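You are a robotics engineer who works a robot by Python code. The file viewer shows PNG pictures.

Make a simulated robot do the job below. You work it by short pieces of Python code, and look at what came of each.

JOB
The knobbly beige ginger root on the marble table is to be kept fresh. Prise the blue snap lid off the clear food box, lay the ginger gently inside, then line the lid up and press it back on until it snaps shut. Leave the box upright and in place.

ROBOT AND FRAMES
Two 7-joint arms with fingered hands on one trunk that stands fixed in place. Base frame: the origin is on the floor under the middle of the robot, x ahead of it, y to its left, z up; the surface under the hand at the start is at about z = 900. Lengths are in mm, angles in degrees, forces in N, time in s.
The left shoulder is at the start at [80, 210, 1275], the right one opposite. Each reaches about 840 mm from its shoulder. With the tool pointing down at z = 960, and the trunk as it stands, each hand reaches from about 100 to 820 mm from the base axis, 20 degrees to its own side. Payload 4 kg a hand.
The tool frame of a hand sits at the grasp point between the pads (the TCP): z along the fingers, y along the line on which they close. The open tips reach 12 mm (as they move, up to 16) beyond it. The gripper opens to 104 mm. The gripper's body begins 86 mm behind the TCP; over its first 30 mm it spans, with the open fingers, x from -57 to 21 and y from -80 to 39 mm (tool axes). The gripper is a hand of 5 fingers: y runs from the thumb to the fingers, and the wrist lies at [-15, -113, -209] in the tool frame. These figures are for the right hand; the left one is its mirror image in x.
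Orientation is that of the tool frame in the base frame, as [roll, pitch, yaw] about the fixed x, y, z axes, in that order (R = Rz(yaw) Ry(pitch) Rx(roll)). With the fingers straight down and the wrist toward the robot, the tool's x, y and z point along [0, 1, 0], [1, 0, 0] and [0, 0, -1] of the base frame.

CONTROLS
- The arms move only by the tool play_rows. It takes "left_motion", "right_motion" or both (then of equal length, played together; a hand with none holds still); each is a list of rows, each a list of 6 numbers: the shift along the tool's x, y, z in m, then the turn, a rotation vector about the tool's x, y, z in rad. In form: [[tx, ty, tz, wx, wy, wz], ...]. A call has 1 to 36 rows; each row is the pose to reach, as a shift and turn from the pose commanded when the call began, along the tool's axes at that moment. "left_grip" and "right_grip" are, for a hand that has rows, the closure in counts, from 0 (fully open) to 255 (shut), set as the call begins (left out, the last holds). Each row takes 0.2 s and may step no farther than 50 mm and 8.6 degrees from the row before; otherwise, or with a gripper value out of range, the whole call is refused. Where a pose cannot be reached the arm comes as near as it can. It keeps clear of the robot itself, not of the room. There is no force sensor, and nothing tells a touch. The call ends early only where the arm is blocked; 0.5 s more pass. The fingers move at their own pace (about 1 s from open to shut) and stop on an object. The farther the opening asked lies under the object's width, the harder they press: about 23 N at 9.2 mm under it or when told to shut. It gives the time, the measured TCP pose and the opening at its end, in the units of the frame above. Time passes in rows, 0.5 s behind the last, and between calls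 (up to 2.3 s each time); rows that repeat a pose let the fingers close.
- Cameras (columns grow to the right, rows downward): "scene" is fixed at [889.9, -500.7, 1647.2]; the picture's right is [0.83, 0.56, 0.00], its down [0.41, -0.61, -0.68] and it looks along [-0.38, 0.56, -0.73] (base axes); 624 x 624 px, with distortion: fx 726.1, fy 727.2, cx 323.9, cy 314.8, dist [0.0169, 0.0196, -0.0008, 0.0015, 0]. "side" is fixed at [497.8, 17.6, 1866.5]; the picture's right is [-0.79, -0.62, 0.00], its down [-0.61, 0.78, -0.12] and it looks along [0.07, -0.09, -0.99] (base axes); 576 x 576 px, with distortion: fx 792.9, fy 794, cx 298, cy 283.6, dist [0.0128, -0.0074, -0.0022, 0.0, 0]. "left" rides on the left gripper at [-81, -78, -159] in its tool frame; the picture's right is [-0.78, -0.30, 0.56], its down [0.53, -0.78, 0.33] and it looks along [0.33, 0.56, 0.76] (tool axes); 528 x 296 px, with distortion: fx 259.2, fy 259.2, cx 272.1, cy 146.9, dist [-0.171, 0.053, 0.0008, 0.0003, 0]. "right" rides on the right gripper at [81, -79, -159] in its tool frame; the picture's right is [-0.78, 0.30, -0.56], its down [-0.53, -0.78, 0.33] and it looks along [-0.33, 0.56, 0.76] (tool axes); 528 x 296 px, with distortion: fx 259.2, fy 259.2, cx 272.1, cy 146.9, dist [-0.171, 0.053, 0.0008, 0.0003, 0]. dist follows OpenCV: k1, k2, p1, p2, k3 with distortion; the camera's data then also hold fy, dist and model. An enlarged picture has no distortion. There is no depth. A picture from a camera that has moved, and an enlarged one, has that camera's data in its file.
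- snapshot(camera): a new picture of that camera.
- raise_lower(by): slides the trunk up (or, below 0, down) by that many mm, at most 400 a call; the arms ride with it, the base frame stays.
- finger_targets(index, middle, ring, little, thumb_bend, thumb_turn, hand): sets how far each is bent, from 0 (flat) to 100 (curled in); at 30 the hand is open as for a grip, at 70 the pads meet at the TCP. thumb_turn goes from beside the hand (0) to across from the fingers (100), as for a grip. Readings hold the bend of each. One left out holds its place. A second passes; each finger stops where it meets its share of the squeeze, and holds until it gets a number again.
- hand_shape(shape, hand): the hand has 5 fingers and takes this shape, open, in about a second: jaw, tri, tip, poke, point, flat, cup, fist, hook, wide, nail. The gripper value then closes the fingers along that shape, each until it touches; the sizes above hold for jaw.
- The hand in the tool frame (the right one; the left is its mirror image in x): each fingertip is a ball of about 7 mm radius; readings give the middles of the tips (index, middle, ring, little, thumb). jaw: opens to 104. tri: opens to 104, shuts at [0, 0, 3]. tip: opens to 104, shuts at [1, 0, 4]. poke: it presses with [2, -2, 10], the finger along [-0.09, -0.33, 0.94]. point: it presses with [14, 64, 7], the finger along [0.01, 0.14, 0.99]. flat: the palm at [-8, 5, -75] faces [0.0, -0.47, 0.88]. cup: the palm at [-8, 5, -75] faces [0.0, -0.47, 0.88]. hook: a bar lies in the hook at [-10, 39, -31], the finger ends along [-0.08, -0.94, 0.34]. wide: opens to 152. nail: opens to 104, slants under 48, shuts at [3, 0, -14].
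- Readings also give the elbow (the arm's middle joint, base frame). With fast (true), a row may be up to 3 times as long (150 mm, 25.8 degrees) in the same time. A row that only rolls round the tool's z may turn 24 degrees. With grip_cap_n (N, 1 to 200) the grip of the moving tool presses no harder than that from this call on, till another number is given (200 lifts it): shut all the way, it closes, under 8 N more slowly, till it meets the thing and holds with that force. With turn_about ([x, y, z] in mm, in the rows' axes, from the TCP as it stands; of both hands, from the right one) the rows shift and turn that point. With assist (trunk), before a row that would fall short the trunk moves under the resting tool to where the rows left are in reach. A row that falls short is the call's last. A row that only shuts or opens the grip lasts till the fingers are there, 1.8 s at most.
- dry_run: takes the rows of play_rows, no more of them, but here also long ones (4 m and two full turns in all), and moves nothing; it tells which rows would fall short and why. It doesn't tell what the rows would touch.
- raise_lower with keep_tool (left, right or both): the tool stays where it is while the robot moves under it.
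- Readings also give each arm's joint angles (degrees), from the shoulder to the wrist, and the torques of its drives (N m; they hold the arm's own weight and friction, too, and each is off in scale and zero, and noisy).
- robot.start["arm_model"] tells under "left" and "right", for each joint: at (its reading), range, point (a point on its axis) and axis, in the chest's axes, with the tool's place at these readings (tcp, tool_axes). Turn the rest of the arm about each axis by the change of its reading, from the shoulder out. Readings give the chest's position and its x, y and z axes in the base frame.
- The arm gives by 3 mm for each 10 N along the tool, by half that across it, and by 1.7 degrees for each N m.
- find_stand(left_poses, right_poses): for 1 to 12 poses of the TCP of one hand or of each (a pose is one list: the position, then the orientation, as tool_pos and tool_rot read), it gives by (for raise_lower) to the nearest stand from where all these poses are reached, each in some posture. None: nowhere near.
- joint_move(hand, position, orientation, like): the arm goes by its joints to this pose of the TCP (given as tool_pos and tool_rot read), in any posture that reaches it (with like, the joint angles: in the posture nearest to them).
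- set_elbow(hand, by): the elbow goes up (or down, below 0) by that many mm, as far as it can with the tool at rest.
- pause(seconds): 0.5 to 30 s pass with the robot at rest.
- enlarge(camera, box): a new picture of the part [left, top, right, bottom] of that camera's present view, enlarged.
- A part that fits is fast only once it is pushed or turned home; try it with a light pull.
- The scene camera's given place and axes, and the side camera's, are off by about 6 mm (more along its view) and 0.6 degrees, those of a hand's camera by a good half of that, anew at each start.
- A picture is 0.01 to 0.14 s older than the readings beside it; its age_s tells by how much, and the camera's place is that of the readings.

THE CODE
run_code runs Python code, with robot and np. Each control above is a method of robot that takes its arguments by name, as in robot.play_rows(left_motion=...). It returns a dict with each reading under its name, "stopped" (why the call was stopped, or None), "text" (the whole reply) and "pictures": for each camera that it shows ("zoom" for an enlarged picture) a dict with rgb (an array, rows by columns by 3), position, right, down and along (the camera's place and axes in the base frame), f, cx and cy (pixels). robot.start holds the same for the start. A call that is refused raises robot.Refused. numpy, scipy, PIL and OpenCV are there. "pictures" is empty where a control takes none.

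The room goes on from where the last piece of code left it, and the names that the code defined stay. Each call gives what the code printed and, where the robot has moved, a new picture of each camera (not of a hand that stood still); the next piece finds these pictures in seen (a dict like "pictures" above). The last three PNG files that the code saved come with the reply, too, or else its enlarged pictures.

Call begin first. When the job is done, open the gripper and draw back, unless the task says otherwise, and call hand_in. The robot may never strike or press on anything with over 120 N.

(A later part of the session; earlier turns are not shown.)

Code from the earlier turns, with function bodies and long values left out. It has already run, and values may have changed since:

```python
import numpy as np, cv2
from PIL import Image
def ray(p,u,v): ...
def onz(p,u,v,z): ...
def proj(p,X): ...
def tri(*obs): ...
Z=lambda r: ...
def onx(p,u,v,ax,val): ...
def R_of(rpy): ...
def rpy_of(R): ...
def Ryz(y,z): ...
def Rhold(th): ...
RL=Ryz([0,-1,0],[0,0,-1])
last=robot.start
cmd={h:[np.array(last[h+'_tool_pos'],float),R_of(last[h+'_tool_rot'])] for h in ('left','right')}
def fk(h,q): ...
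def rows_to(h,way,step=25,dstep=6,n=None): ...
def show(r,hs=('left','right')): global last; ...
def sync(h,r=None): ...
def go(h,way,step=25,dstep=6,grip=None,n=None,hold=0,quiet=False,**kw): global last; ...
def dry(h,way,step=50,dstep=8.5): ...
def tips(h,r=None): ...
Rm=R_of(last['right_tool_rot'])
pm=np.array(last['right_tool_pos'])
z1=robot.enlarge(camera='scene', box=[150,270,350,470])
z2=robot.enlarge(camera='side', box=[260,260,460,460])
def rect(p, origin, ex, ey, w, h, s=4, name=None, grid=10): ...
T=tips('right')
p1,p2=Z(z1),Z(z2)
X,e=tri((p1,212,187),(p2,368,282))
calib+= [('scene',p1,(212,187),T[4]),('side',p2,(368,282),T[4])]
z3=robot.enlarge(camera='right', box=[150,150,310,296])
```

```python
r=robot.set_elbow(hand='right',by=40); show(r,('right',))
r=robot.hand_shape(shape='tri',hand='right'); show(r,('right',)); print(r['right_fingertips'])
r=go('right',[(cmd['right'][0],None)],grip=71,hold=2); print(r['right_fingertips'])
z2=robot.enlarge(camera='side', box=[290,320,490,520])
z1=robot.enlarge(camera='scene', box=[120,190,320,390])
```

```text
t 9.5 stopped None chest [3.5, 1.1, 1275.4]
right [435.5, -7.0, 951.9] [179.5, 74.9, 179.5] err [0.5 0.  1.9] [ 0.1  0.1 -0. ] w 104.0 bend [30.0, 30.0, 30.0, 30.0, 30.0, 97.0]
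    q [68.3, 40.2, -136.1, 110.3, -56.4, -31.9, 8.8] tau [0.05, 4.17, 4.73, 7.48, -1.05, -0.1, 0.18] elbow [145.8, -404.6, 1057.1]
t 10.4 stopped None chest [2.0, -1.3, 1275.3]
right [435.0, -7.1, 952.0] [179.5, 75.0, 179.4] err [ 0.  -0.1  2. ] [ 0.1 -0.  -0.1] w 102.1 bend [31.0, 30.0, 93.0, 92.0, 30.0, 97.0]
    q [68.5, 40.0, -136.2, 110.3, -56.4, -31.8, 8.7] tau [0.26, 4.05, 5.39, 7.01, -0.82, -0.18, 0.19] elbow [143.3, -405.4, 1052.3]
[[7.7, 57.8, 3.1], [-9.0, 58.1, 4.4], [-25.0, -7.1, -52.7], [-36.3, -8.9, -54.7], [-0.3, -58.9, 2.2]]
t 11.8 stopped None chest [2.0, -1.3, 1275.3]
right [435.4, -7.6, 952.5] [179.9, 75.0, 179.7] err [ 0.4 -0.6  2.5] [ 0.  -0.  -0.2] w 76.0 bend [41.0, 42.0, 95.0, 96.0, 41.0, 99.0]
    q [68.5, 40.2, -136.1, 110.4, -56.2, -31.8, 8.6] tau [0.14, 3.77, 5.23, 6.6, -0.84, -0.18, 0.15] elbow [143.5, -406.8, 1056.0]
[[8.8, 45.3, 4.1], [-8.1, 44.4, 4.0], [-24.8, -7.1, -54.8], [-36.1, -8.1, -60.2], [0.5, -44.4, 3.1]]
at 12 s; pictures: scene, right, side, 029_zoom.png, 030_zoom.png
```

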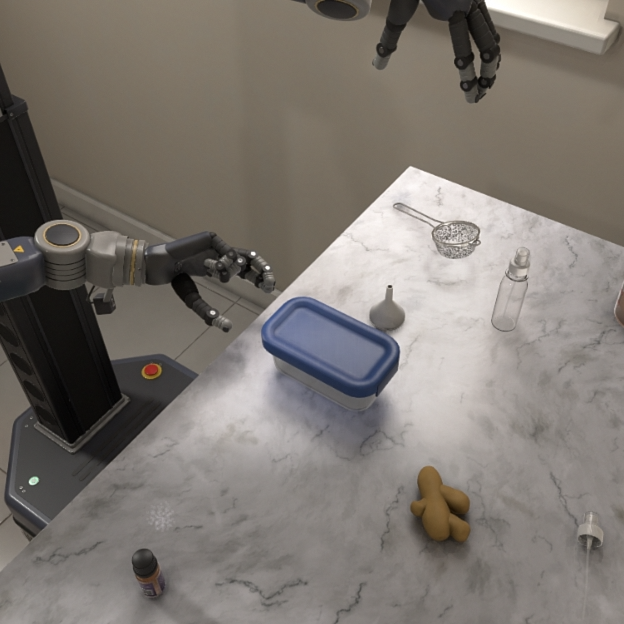

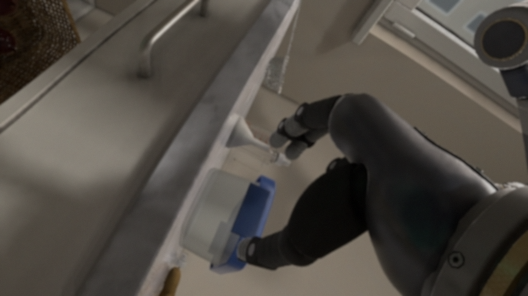

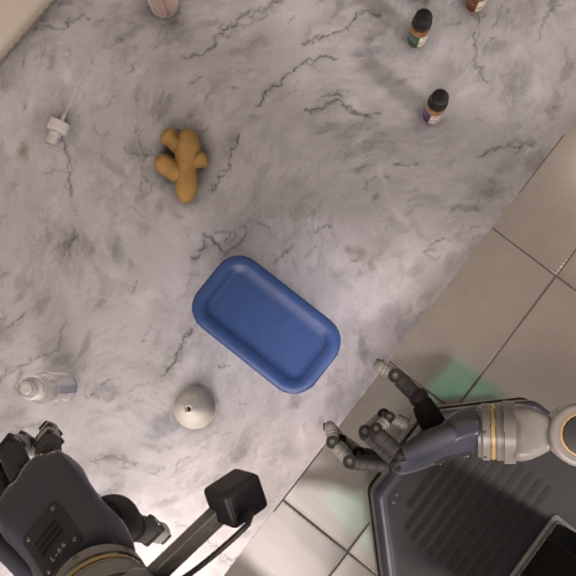

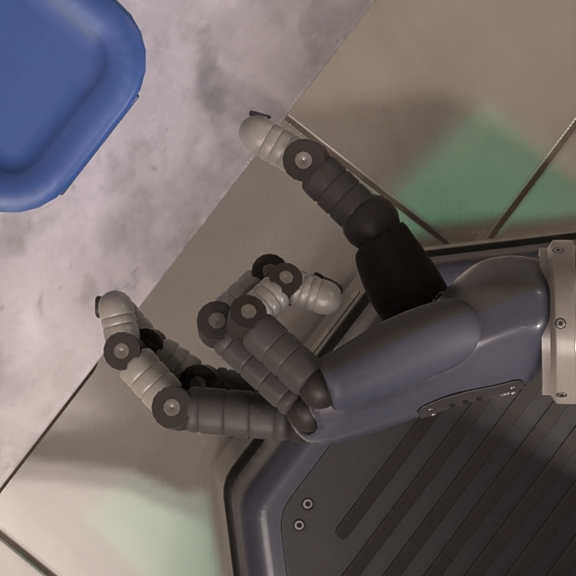

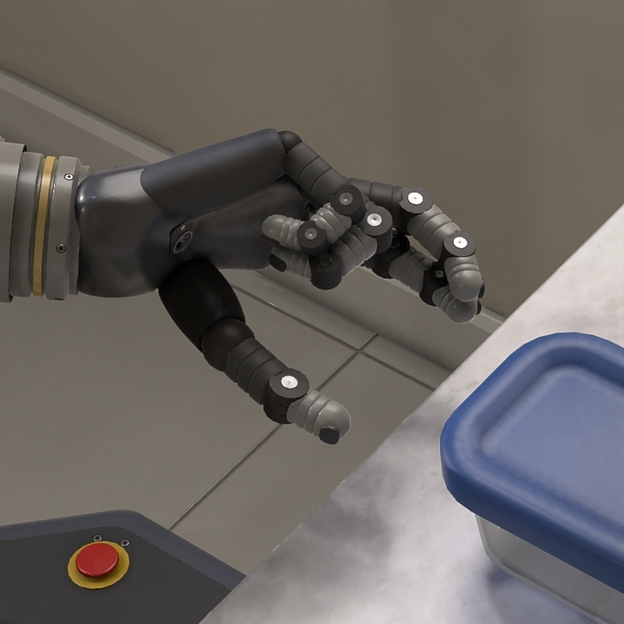

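```python
p1,p2=Z(z1),Z(z2); T=tips('right')
Rm=R_of(last['right_tool_rot']); pm=np.array(last['right_tool_pos'])
X0,e=tri((p1,330,420),(p2,258,134)); off=T[4]-X0; print(off,e)
calib+= [('scene',p1,(330,420),T[4]),('side',p2,(258,134),T[4])]
for n,(A,B) in dict(thumbtip=((330,420),(258,134)),thumbIP=((289,382),(303,159)),thumbMP=((226,343),(372,222)),midDIP=((460,242),(121,349)),midPIP=((415,198),(171,407)),ringPIP=((374,219),(213,320))).items():
    X,e=tri((p1,*A),(p2,*B)); print(n,X.round(1),e,((X+off-pm)@Rm).round(1))
r=robot.hand_shape(shape='jaw',hand='right')
r=robot.finger_targets(hand='right',index=28,middle=28,ring=5,little=5,thumb_bend=28); show(r,('right',)); print(r['right_fingertips'])
z2=robot.enlarge(camera='side', box=[290,320,490,520])
z1=robot.enlarge(camera='scene', box=[120,190,320,390])
```

```text
[5.91830274 1.19238307 0.19371589] [1.64, 1.64]
thumbtip [432.2 -53.2 951. ] [1.64, 1.64] [  0.5 -44.4   3.1]
thumbIP [413.5 -55.2 964.5] [1.44, 1.44] [ -7.7 -46.5 -18.5]
thumbMP [377.2 -52.6 964.1] [1.72, 1.72] [  2.  -44.  -53.4]
midDIP [424.9  46.5 970.4] [1.63, 1.63] [-16.3  55.3  -9.3]
midPIP [397.1  51.6 978. ] [1.77, 1.77] [-16.3  60.2 -38.2]
ringPIP [406.1  15.4 997.9] [2.28, 2.28] [-38.   24.2 -34.5]
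t 14.0 stopped None chest [2.0, -1.3, 1275.3]
right [435.4, -7.6, 952.5] [179.5, 75.0, 179.4] err [ 0.4 -0.6  2.5] [ 0.1 -0.  -0.1] w 107.9 bend [28.0, 28.0, 5.0, 25.0, 24.0, 97.0]
    q [68.5, 40.2, -136.1, 110.4, -56.3, -31.8, 8.6] tau [0.06, 3.8, 5.11, 7.01, -0.86, -0.13, 0.18] elbow [143.5, -406.8, 1056.0]
[[6.9, 61.1, 1.8], [-11.3, 62.3, 4.8], [-31.1, 92.6, -18.4], [-46.9, 60.1, -21.5], [0.1, -61.5, 1.2]]
at 14 s; pictures: scene, right, side, 034_zoom.png, 035_zoom.png
```

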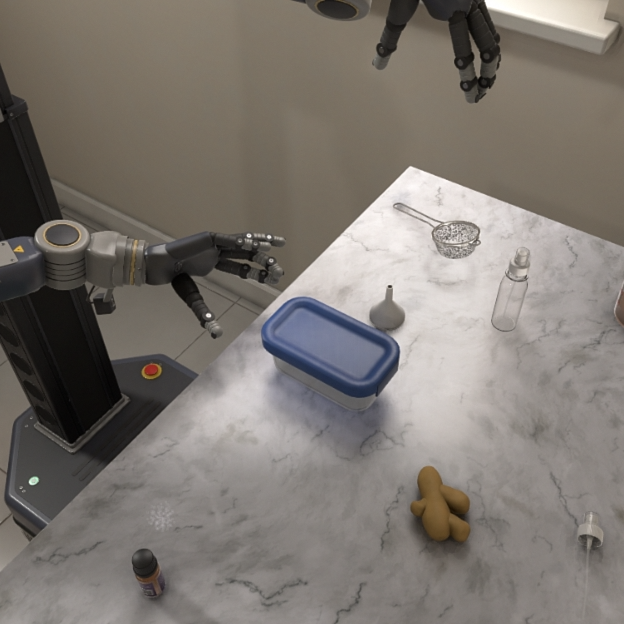

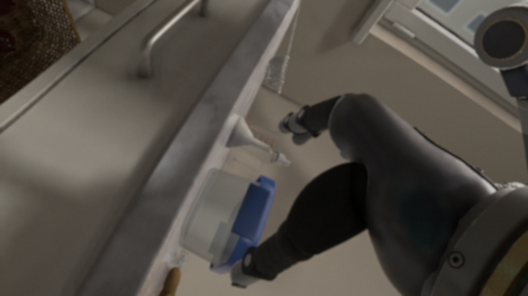

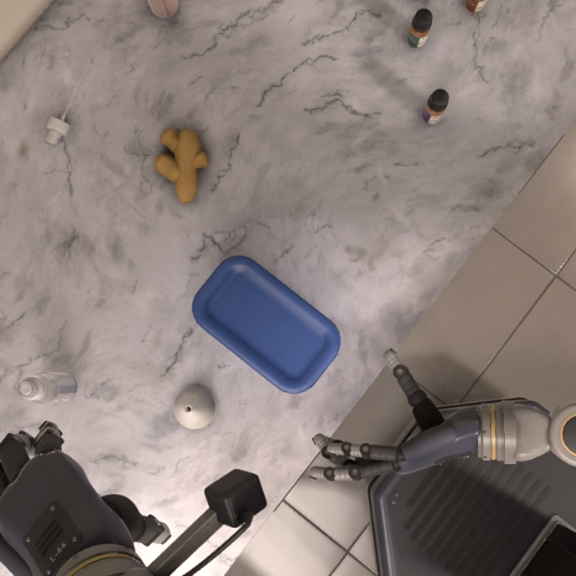

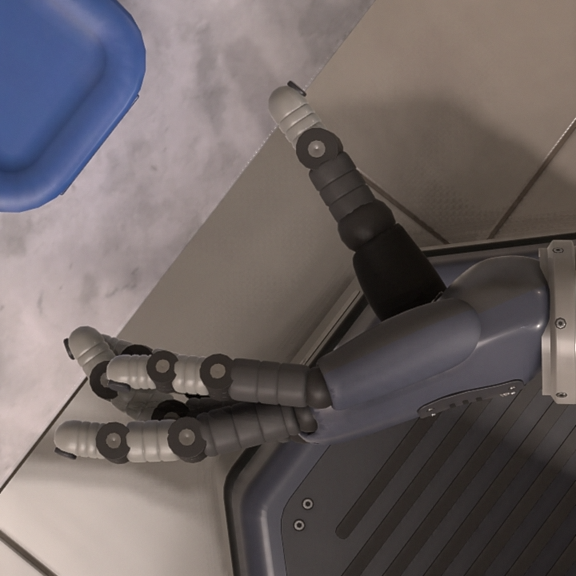

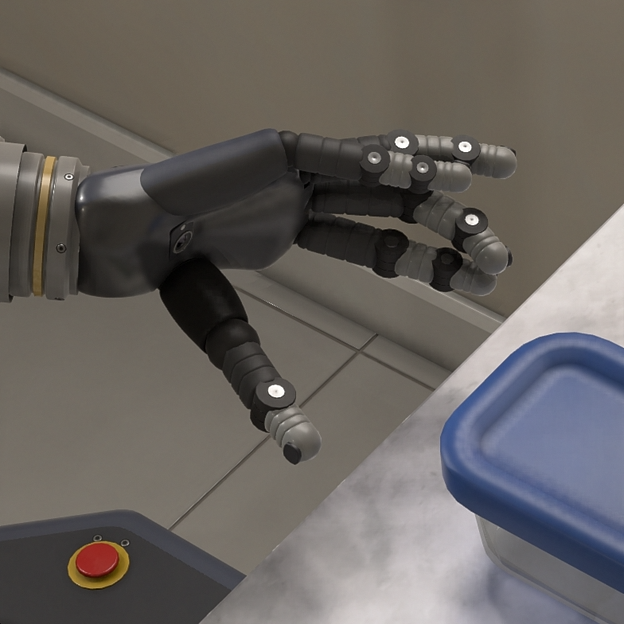

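```python
r=robot.finger_targets(hand='right',index=30,middle=30,ring=0,little=0,thumb_bend=30); print(r['right_fingertips'],r['right_bend'])
r=go('right',[([450,-8,926],Rhold(10)),([475,-8,922],Rhold(10))],step=10,dstep=3)
print(tips('right').round(1))
z1=robot.enlarge(camera='scene', box=[170,240,370,440])
z2=robot.enlarge(camera='side', box=[250,280,450,480])
z3=robot.enlarge(camera='right', box=[150,60,410,296])
```

```text
[[6.2, 57.8, 2.9], [-10.7, 59.2, 4.1], [-32.0, 97.8, -23.9], [-50.2, 68.4, -28.0], [0.0, -58.6, 1.3]] [31.0, 30.0, 0.0, 12.0, 34.0, 98.0]
t 17.0 stopped None chest [2.2, -1.1, 1275.6]
right [474.4, -7.4, 923.1] [179.5, 79.9, 179.3] err [-0.6  0.6  1.1] [ 0.1  0.1 -0.2] w 102.7 bend [31.0, 30.0, 0.0, 4.0, 33.0, 98.0]
    q [69.5, 33.6, -130.9, 97.7, -78.1, -23.1, 24.3] tau [0.61, 4.21, 4.49, 7.4, -0.68, -0.5, 0.2] elbow [127.9, -383.0, 1028.2]
[[476.4  50.4 916.6]
 [480.5  51.8 933. ]
 [456.8  90.4 958.9]
 [451.9  65.5 980.6]
 [475.5 -66.  922.8]]
at 17 s; pictures: scene, right, side, 039_zoom.png, 040_zoom.png, 041_zoom.png
```

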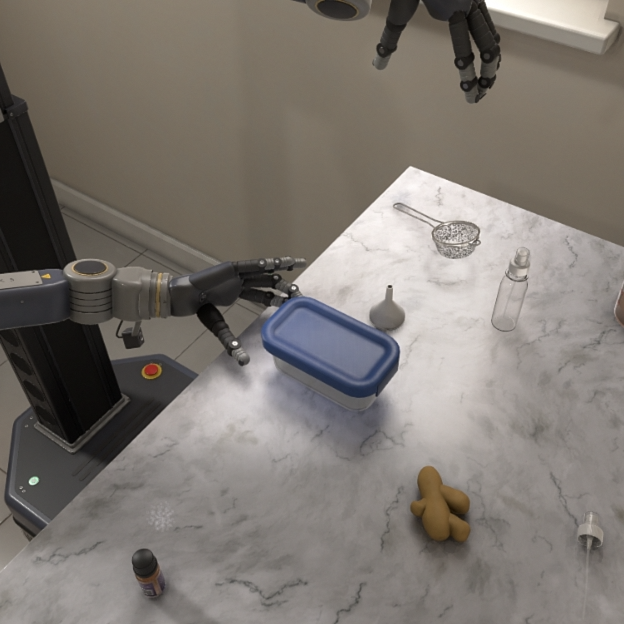

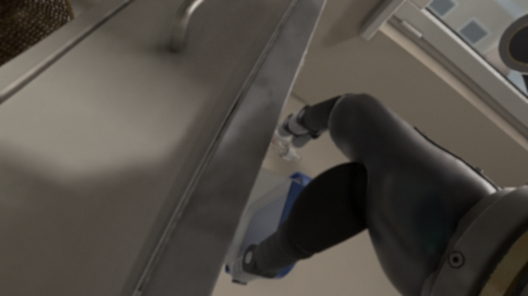

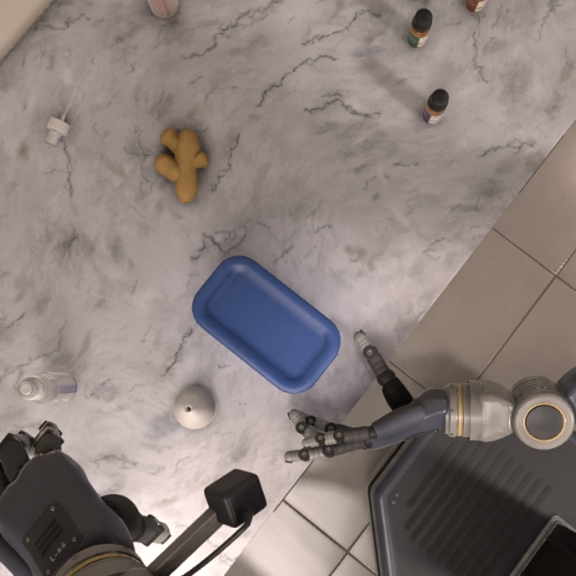

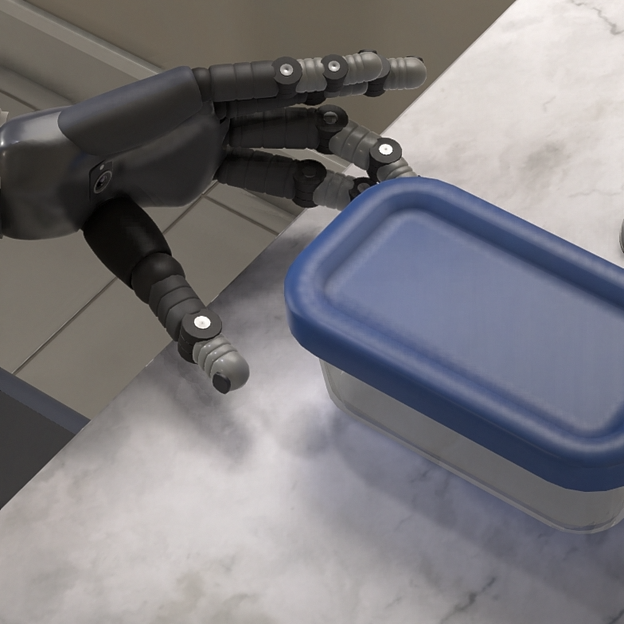

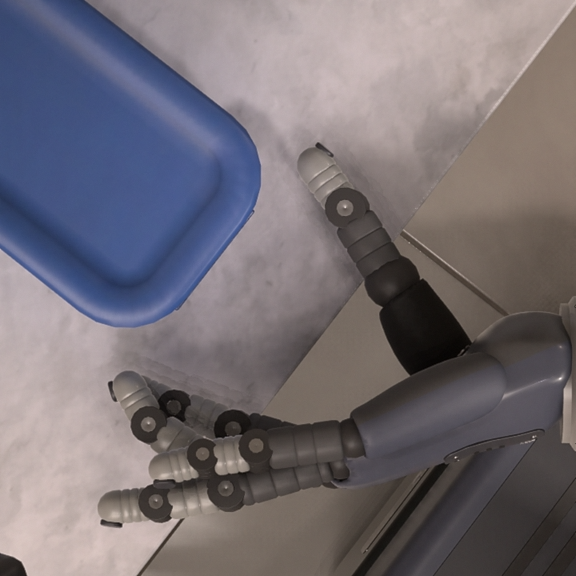

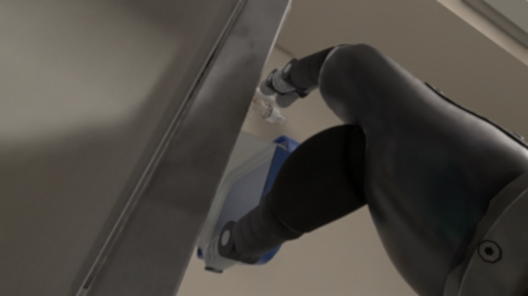

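```python
p1,p2=Z(z1),Z(z2); T=tips('right')
X0,e=tri((p1,228,370),(p2,316,167)); print(T[4]-X0,e)
print('mid',T[1]-onz(p2,129,388,T[1][2]),'thumb',T[4]-onz(p2,316,167,T[4][2]))
calib+= [('scene',p1,(228,370),T[4]),('side',p2,(316,167),T[4]),('side',p2,(129,388),T[1])]
def lidrect(z=960,box=(176,235,356,415),p=None):
    p=p or Z(robot.enlarge(camera='side', box=list(box)))
    im=p['rgb'].astype(int); m=((im[...,2]-im[...,0])>25).astype(np.uint8)
    cs,_=cv2.findContours(m,cv2.RETR_EXTERNAL,cv2.CHAIN_APPROX_NONE); cc=max(cs,key=cv2.contourArea)[:,0]
    P=np.array([onz(p,u,v,z) for u,v in cc[::2]])
    rr=cv2.minAreaRect(P[:,:2].astype(np.float32))
    print('lid',np.round(rr[0],1),np.round(rr[1],1),round(rr[2],2)); return p
r=go('right',[([528,-8.5,921],Rhold(10))],step=8,dstep=3)
print(tips('right').round(1))
lidrect()
z1=robot.enlarge(camera='scene', box=[210,240,410,440])
z2=robot.enlarge(camera='side', box=[210,250,410,450])
```

```text
[6.20074309 1.6183731  0.58708233] [1.67, 1.67]
mid [4.70655806 0.10739219 0.        ] thumb [4.88451266 0.50829711 0.        ]
t 18.9 stopped None chest [2.5, -1.1, 1275.3]
right [528.8, -8.9, 922.9] [179.3, 79.8, 179.1] err [ 0.8 -0.4  1.9] [ 0.1  0.2 -0.2] w 102.7 bend [31.0, 30.0, 0.0, 0.0, 33.0, 98.0]
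    q [60.4, 30.9, -114.9, 90.2, -78.0, -14.6, 25.2] tau [0.55, 4.43, 5.22, 7.24, -0.41, -0.41, 0.22] elbow [141.9, -359.6, 1021.0]
[[530.8  48.9 916.4]
 [534.9  50.3 932.8]
 [511.3  88.9 958.8]
 [500.8  69.1 984.2]
 [529.9 -67.5 922.5]]
lid [565.3  -9.7] [ 98.5 170.5] 89.81
at 19 s; pictures: scene, right, side, 044_zoom.png, 045_zoom.png, 046_zoom.png
```

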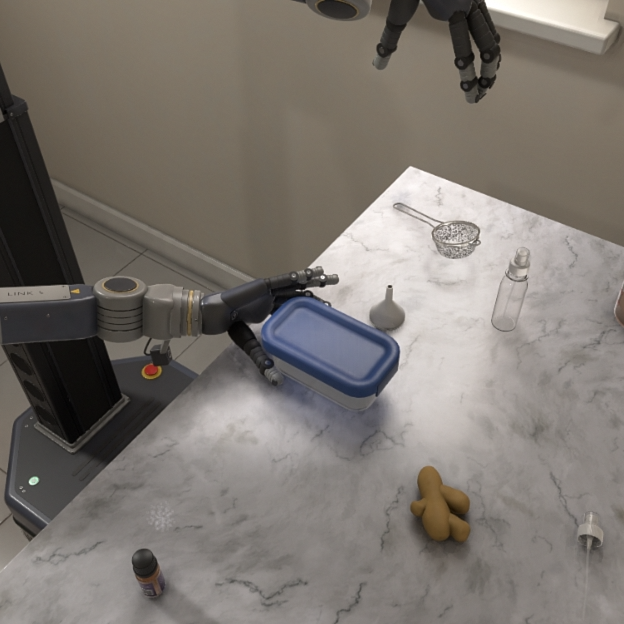

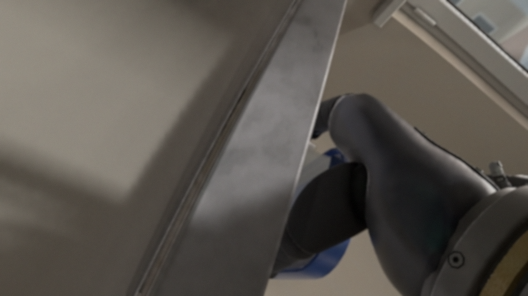

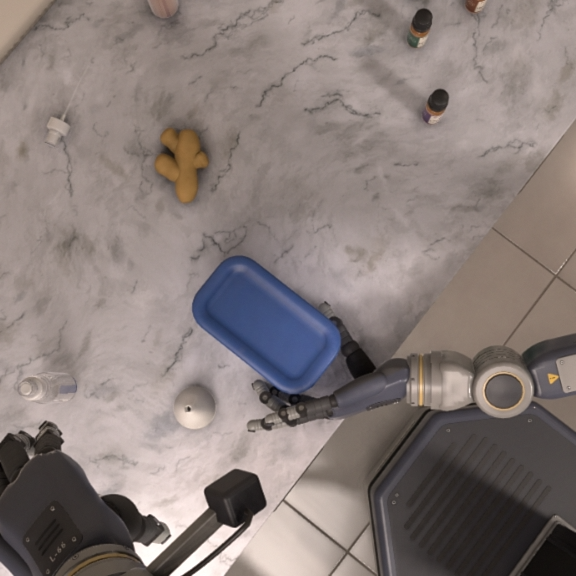

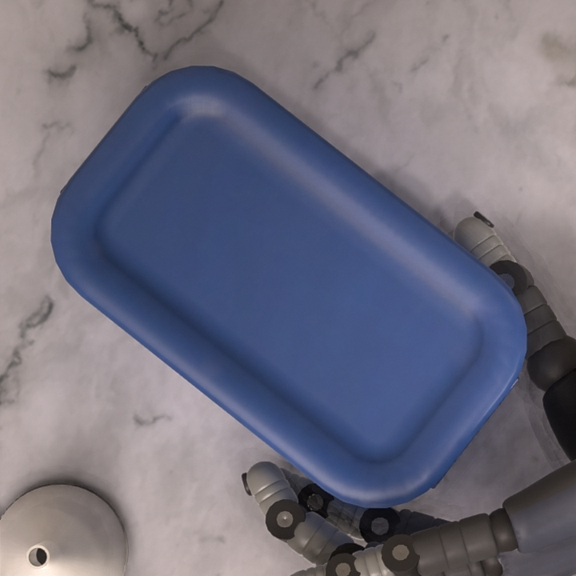

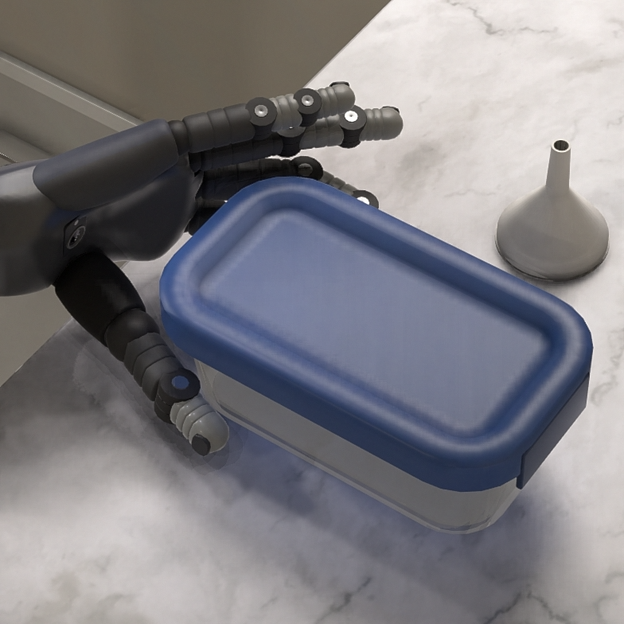

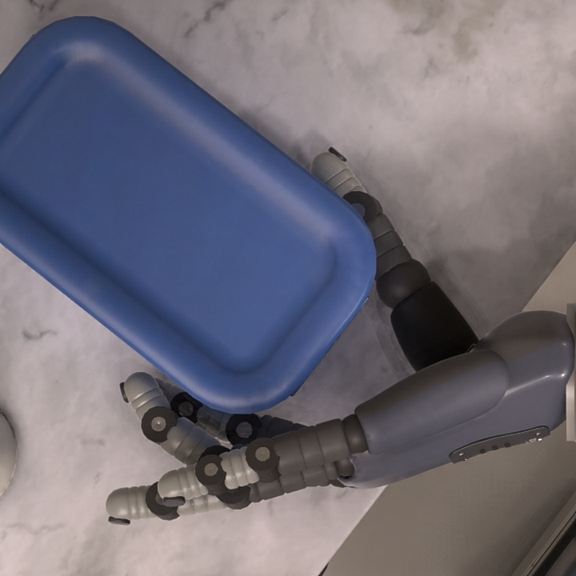

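```python
r=robot.finger_targets(hand='right',index=39,middle=39,thumb_bend=39); show(r,('right',)); print(r['right_fingertips'])
r=robot.finger_targets(hand='right',index=70,middle=70,thumb_bend=70); show(r,('right',)); print(r['right_fingertips'])
r=robot.pause(seconds=1); show(r,('right',)); print(r['right_fingertips']); print(r['text'])
print(tips('right').round(1))
lidrect()
z1=robot.enlarge(camera='scene', box=[210,240,410,440])
```

```text
t 20.0 stopped None chest [2.2, -1.1, 1275.3]
right [527.9, -9.2, 922.3] [179.1, 79.9, 178.9] err [-0.1 -0.7  1.3] [ 0.2  0.1 -0.2] w 87.6 bend [39.0, 39.0, 0.0, 0.0, 33.0, 98.0]
    q [60.5, 31.0, -114.9, 90.2, -78.1, -14.6, 25.2] tau [0.49, 5.04, 5.45, 7.17, -0.39, -0.47, 0.16] elbow [143.5, -360.6, 1024.2]
[[6.2, 47.6, 4.7], [-10.4, 47.3, 3.6], [-32.0, 97.8, -23.9], [-55.1, 78.0, -38.7], [3.2, -55.6, 1.9]]
t 21.2 stopped None chest [2.3, -1.1, 1275.3]
right [527.8, -8.9, 922.1] [178.5, 79.9, 178.3] err [-0.2 -0.4  1.1] [ 0.3  0.1 -0.2] w 70.4 bend [39.0, 38.0, 0.0, 0.0, 10.0, 99.0]
    q [60.5, 30.9, -114.9, 90.2, -78.2, -14.6, 25.3] tau [-0.04, 4.15, 5.94, 7.15, -0.55, -0.52, 0.16] elbow [144.4, -358.2, 1022.7]
[[11.3, 44.7, 6.1], [-14.0, 47.6, 9.6], [-32.0, 97.8, -23.9], [-55.1, 78.0, -38.7], [0.0, -39.7, 5.8]]
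t 22.2 stopped None chest [2.3, -1.1, 1275.3]
right [527.9, -9.0, 922.3] [178.5, 79.9, 178.3] err [-0.1 -0.5  1.3] [ 0.3  0.1 -0.2] w 70.4 bend [39.0, 38.0, 0.0, 0.0, 9.0, 99.0]
    q [60.5, 30.9, -114.9, 90.2, -78.2, -14.5, 25.4] tau [0.06, 5.05, 5.36, 7.32, -0.49, -0.54, 0.14] elbow [144.6, -358.3, 1021.8]
[[11.3, 44.7, 6.1], [-14.0, 47.6, 9.6], [-32.0, 97.8, -23.9], [-55.1, 78.0, -38.7], [0.0, -39.7, 5.8]]
clock: 22.2
left_tool_pos: [572.2, 174.9, 1235.9]
left_tool_rot: [-179.9, -0.1, 89.9]
left_width: 103.8
left_shape: jaw
left_bend: [30.0, 30.0, 30.0, 30.0, 30.0, 97.0]
left_fingertips: [[-6.4, 58.5, 3.5], [11.4, 58.7, 3.7], [28.7, 60.2, 0.0], [42.8, 57.6, -19.1], [-0.7, -59.4, 2.4]]
left_joint angles: [27.3, 83.8, -42.8, 85.5, 47.5, -107.7, 33.7]
left_joint torques: [-0.3, 12.0, 1.83, 0.35, -0.33, 0.8, 0.12]
left_elbow: [337.0, 358.0, 1229.3]
right_tool_pos: [527.9, -9.0, 922.3]
right_tool_rot: [178.5, 79.9, 178.3]
right_width: 70.4
right_shape: fingers
right_bend: [39.0, 38.0, 0.0, 0.0, 9.0, 99.0]
right_fingertips: [[11.3, 44.7, 6.1], [-14.0, 47.6, 9.6], [-32.0, 97.8, -23.9], [-55.1, 78.0, -38.7], [0.0, -39.7, 5.8]]
right_joint angles: [60.5, 30.9, -114.9, 90.2, -78.2, -14.5, 25.4]
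right_joint torques: [0.06, 5.05, 5.36, 7.32, -0.49, -0.54, 0.14]
right_elbow: [144.6, -358.3, 1021.8]
trunk travel left (down, up): [-650.0, 190.0]
chest position: [2.3, -1.1, 1275.3]
chest axes: [[1.0, 0.0, -0.0027], [0.0, 1.0, -0.0002], [0.0027, 0.0002, 1.0]]
[[532.1  35.7 910.3]
 [540.   38.5 934.6]
 [510.4  88.7 958.4]
 [499.8  68.8 983.7]
 [533.5 -48.7 921.1]]
lid [570.3  -4.8] [ 98.3 170.6] 89.72
at 22 s; pictures: scene, right, side, 051_zoom.png, 052_zoom.png
```

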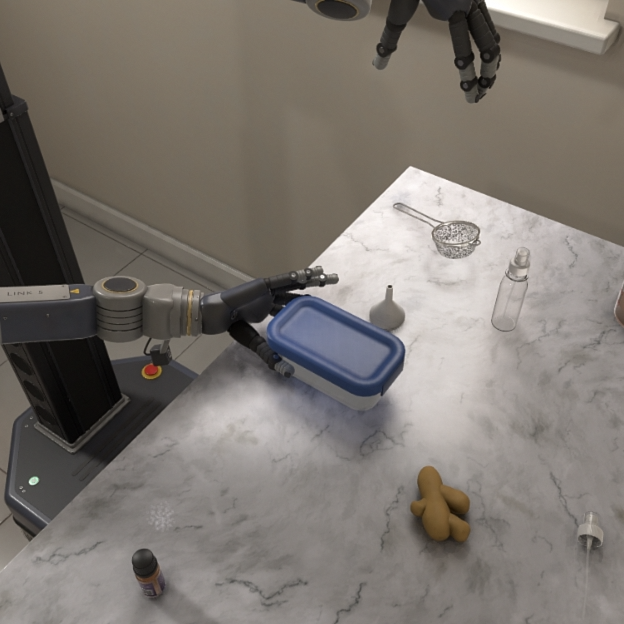

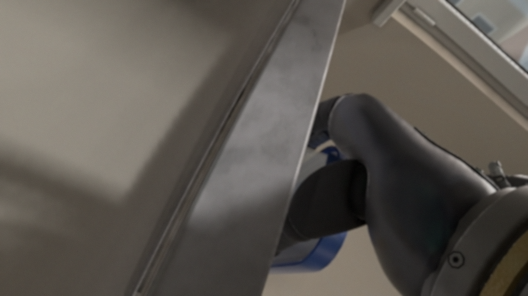

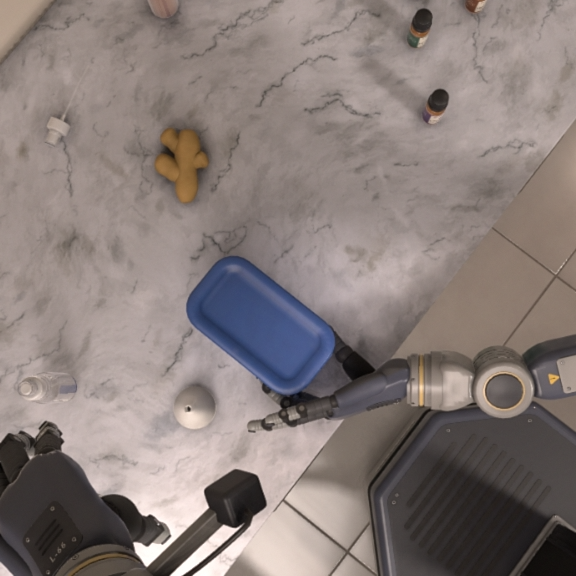

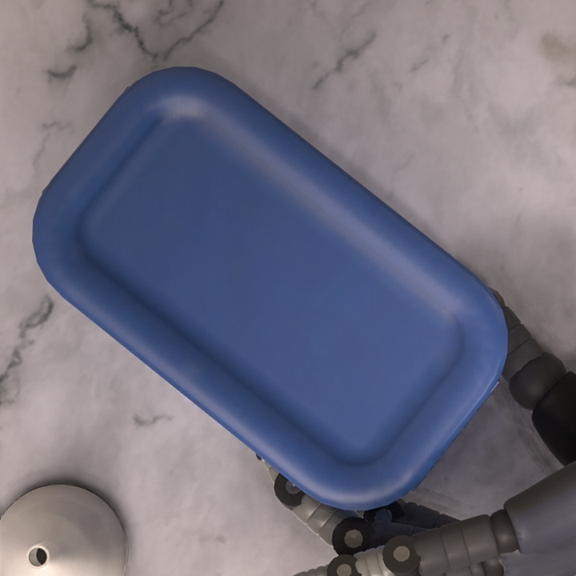

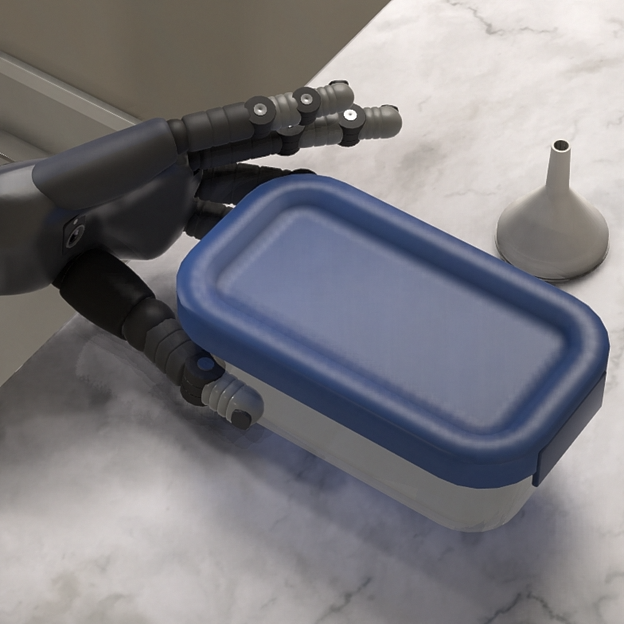

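```python
def flaps():
    ps=Z(robot.enlarge(camera='scene', box=[345,335,425,415])); return ps
pS=lidrect(); p1=Z(z1)
print(tri((p1,607,371),(pS,43,194)),tri((p1,539,455),(pS,127,87)))
r=go('left',[([545,120,1160],RL),([540,6,1060],RL)],step=30,dstep=7)
r=robot.hand_shape(shape='wide',hand='left'); show(r,('left',)); print(r['left_fingertips'])
r=go('left',[(cmd['left'][0],None)],grip=50,hold=2); print(r['left_fingertips'])
z1=robot.enlarge(camera='scene', box=[210,120,450,360])
```

```text
lid [570.3  -4.8] [ 98.3 170.6] 89.68
(array([654.22190313,  18.85993642, 962.0460969 ]), [0.72, 0.72]) (array([654.19349758, -30.44956051, 961.74212763]), [1.61, 1.61])
t 27.1 stopped None chest [3.5, 0.2, 1275.3]
left [538.6, 3.5, 1063.4] [179.9, 0.1, 0.3] err [-1.4 -2.5  3.4] [-0.1  0.1  0.3] w 103.8 bend [30.0, 30.0, 30.0, 30.0, 30.0, 97.0]
    q [13.3, 66.3, -48.6, 66.3, 77.8, -89.6, -48.6] tau [-0.86, 13.38, 3.13, 2.28, 0.8, 0.52, 0.1] elbow [337.9, 288.6, 1140.7]
t 28.0 stopped None chest [3.5, 0.2, 1275.3]
left [538.7, 3.5, 1063.6] [179.9, 0.1, 0.3] err [-1.3 -2.5  3.6] [-0.1  0.1  0.3] w 150.0 bend [15.0, 18.0, 14.0, 5.0, 0.0, 100.0]
    q [13.3, 66.3, -48.6, 66.3, 77.8, -89.6, -48.6] tau [-1.12, 12.77, 2.48, 2.44, 0.74, 0.65, 0.1] elbow [337.9, 288.6, 1140.7]
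[[-6.0, 80.8, -12.9], [10.9, 80.1, -10.8], [27.9, 81.6, -15.2], [43.8, 74.1, -32.0], [1.1, -82.9, -15.2]]
t 29.8 stopped None chest [3.5, 0.2, 1275.3]
left [538.7, 3.5, 1063.5] [179.9, 0.1, 0.3] err [-1.3 -2.5  3.5] [-0.1  0.1  0.3] w 124.2 bend [26.0, 25.0, 24.0, 22.0, 0.0, 100.0]
    q [13.3, 66.3, -48.6, 66.3, 77.8, -89.6, -48.6] tau [-0.24, 12.83, 2.57, 2.5, 0.75, 0.64, 0.08] elbow [337.9, 288.6, 1140.7]
[[-6.0, 67.5, -2.7], [10.6, 68.0, -0.5], [28.4, 68.9, -4.8], [43.3, 62.8, -22.5], [-0.7, -68.2, -3.7]]
at 30 s; pictures: scene, left, side, 054_zoom.png, 058_zoom.png
```

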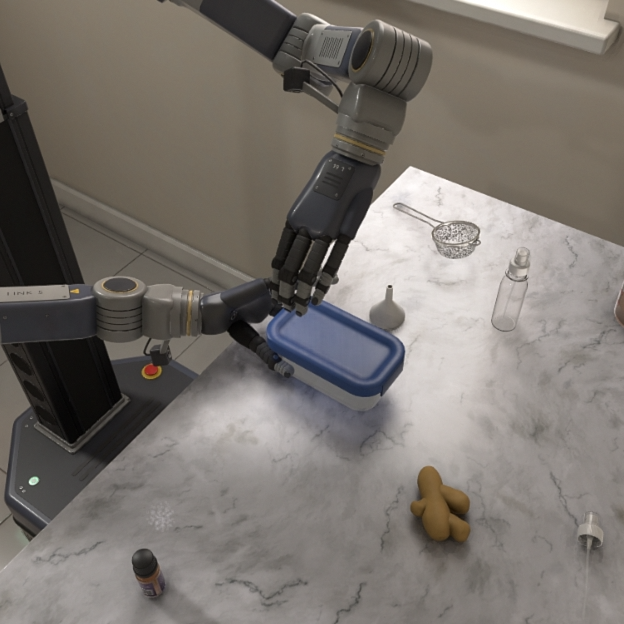

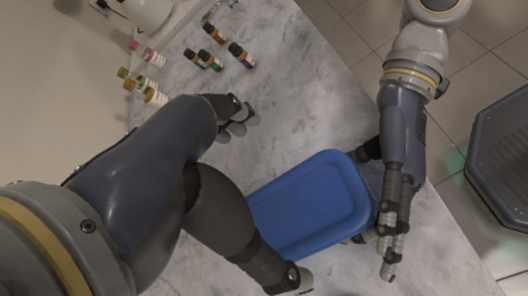

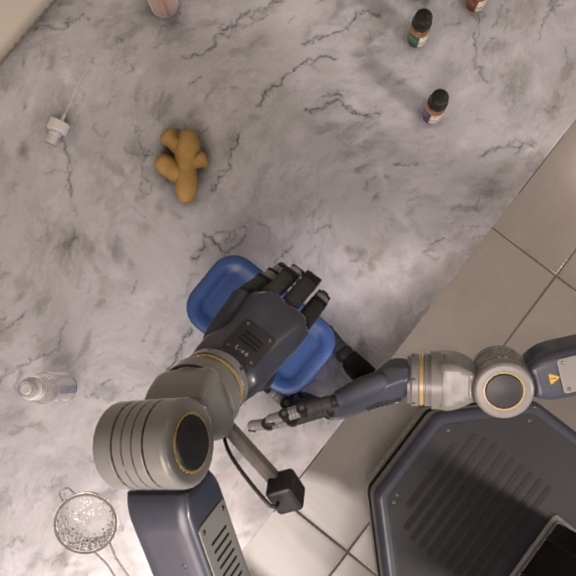

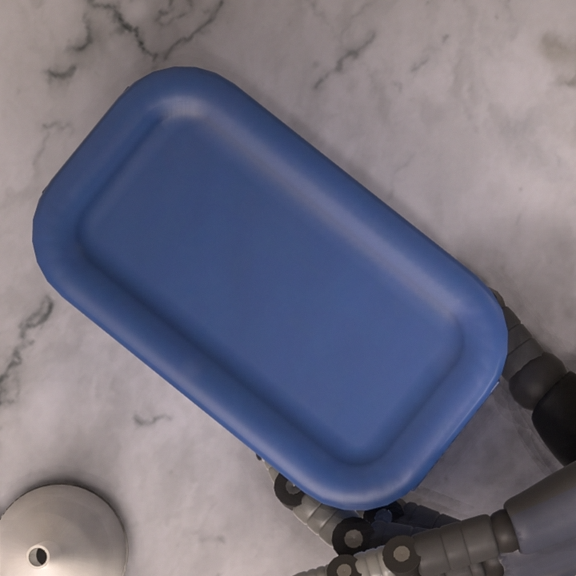

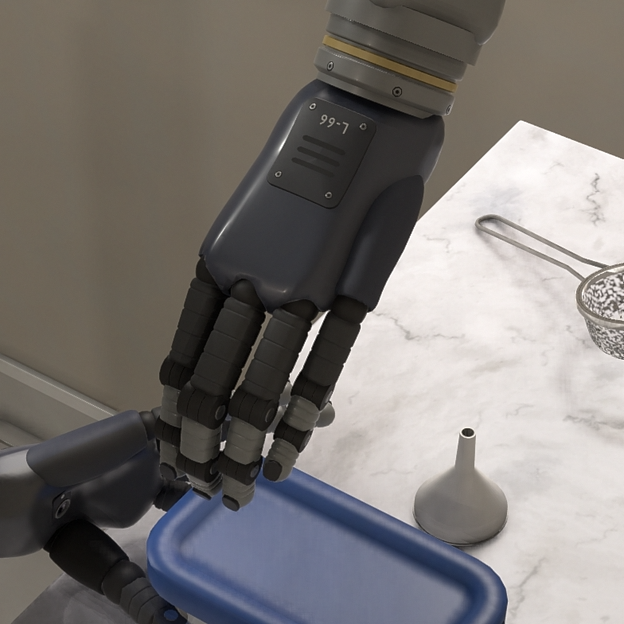

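```python
sync('left')
r=go('left',[([540,3,985],RL)],step=12,grip=42,hold=1)
print(tips('left').round(1))
z1=robot.enlarge(camera='scene', box=[230,240,410,420])
z3=robot.enlarge(camera='left', box=[180,80,440,296])
z2=robot.enlarge(camera='side', box=[180,230,380,430])
```

```text
t 31.6 stopped None chest [2.4, -0.7, 1274.4]
left [541.0, 4.8, 984.3] [179.8, 0.3, -0.3] err [ 1.   1.8 -0.7] [-0.2  0.3 -0.3] w 126.7 bend [24.0, 24.0, 22.0, 19.0, 0.0, 100.0]
    q [14.1, 58.9, -52.3, 63.3, 75.2, -82.9, -55.7] tau [-0.68, 12.28, 2.16, 3.18, 0.81, 0.58, 0.08] elbow [319.3, 284.5, 1108.3]
[[ 534.4  -65.5  988.1]
 [ 551.4  -66.6  988. ]
 [ 569.1  -66.2  991.3]
 [ 582.9  -60.2 1009.6]
 [ 540.8   74.9  988.8]]
at 32 s; pictures: scene, left, side, 061_zoom.png, 062_zoom.png, 063_zoom.png
```

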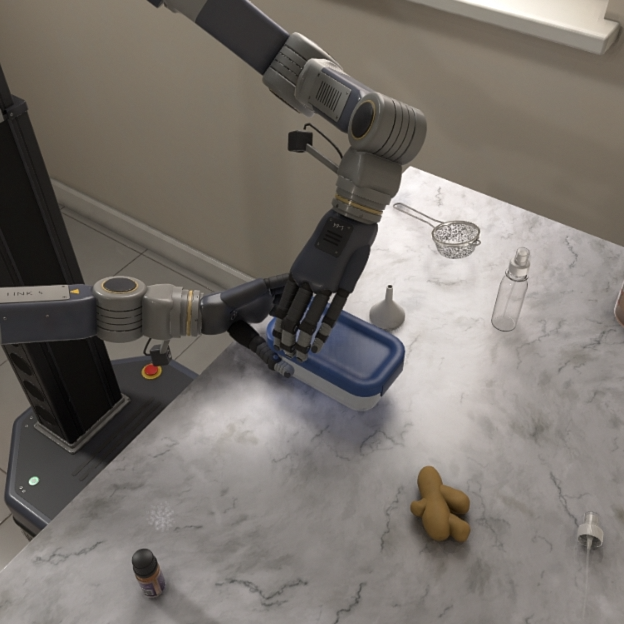

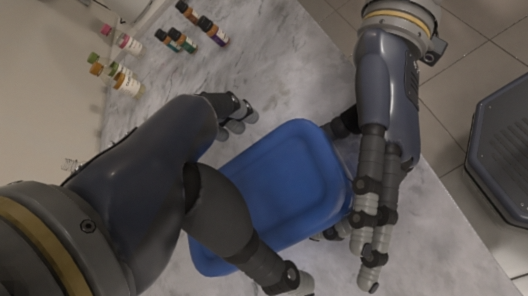

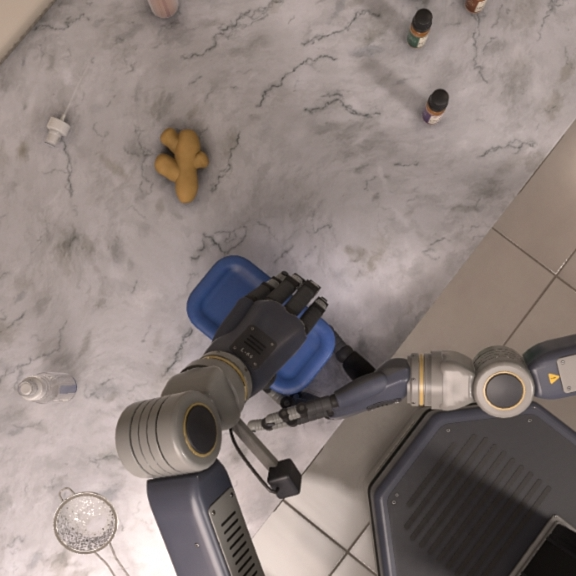

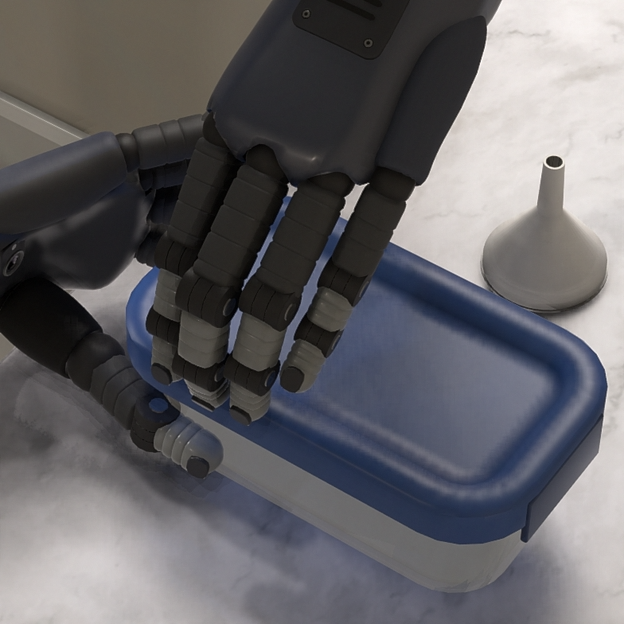

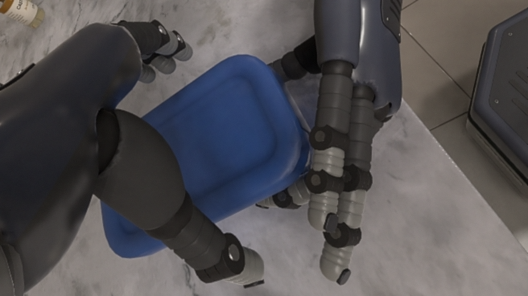

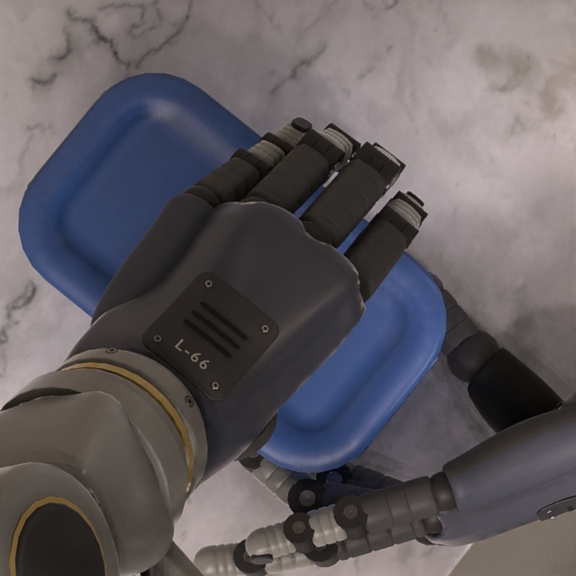

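```python
r=go('left',[([540,2,957.5],RL)],step=6,hold=1)
T=tips('left'); print(T.round(1))
z1=robot.enlarge(camera='scene', box=[240,290,360,410])
z3=robot.enlarge(camera='left', box=[200,80,440,296])
z2=robot.enlarge(camera='side', box=[230,250,360,380])
print(proj(Z(z1),T-np.array([6,1.4,0.4])).round(0)); print(proj(Z(z2),T-np.array([4.9,0.4,0])).round(0))
```

```text
t 32.9 stopped None chest [2.4, -0.7, 1274.4]
left [541.5, 5.2, 956.1] [179.8, 0.2, -0.2] err [ 1.5  3.2 -1.4] [-0.2  0.2 -0.2] w 126.7 bend [24.0, 24.0, 22.0, 18.0, 0.0, 100.0]
    q [13.9, 56.3, -52.8, 61.7, 73.9, -80.5, -58.3] tau [-0.33, 11.84, 2.1, 3.52, 0.86, 0.49, 0.11] elbow [311.1, 283.5, 1097.7]
[[535.  -65.1 959.9]
 [552.1 -66.2 959.8]
 [569.7 -65.8 963.1]
 [583.5 -59.8 981.5]
 [541.2  75.3 960.6]]
[[212. 364.]
 [268. 400.]
 [331. 423.]
 [394. 382.]
 [561.  20.]]
[[401. 243.]
 [352. 199.]
 [298. 157.]
 [240. 134.]
 [ 44. 658.]]
at 33 s; pictures: scene, left, side, 066_zoom.png, 067_zoom.png, 068_zoom.png
```

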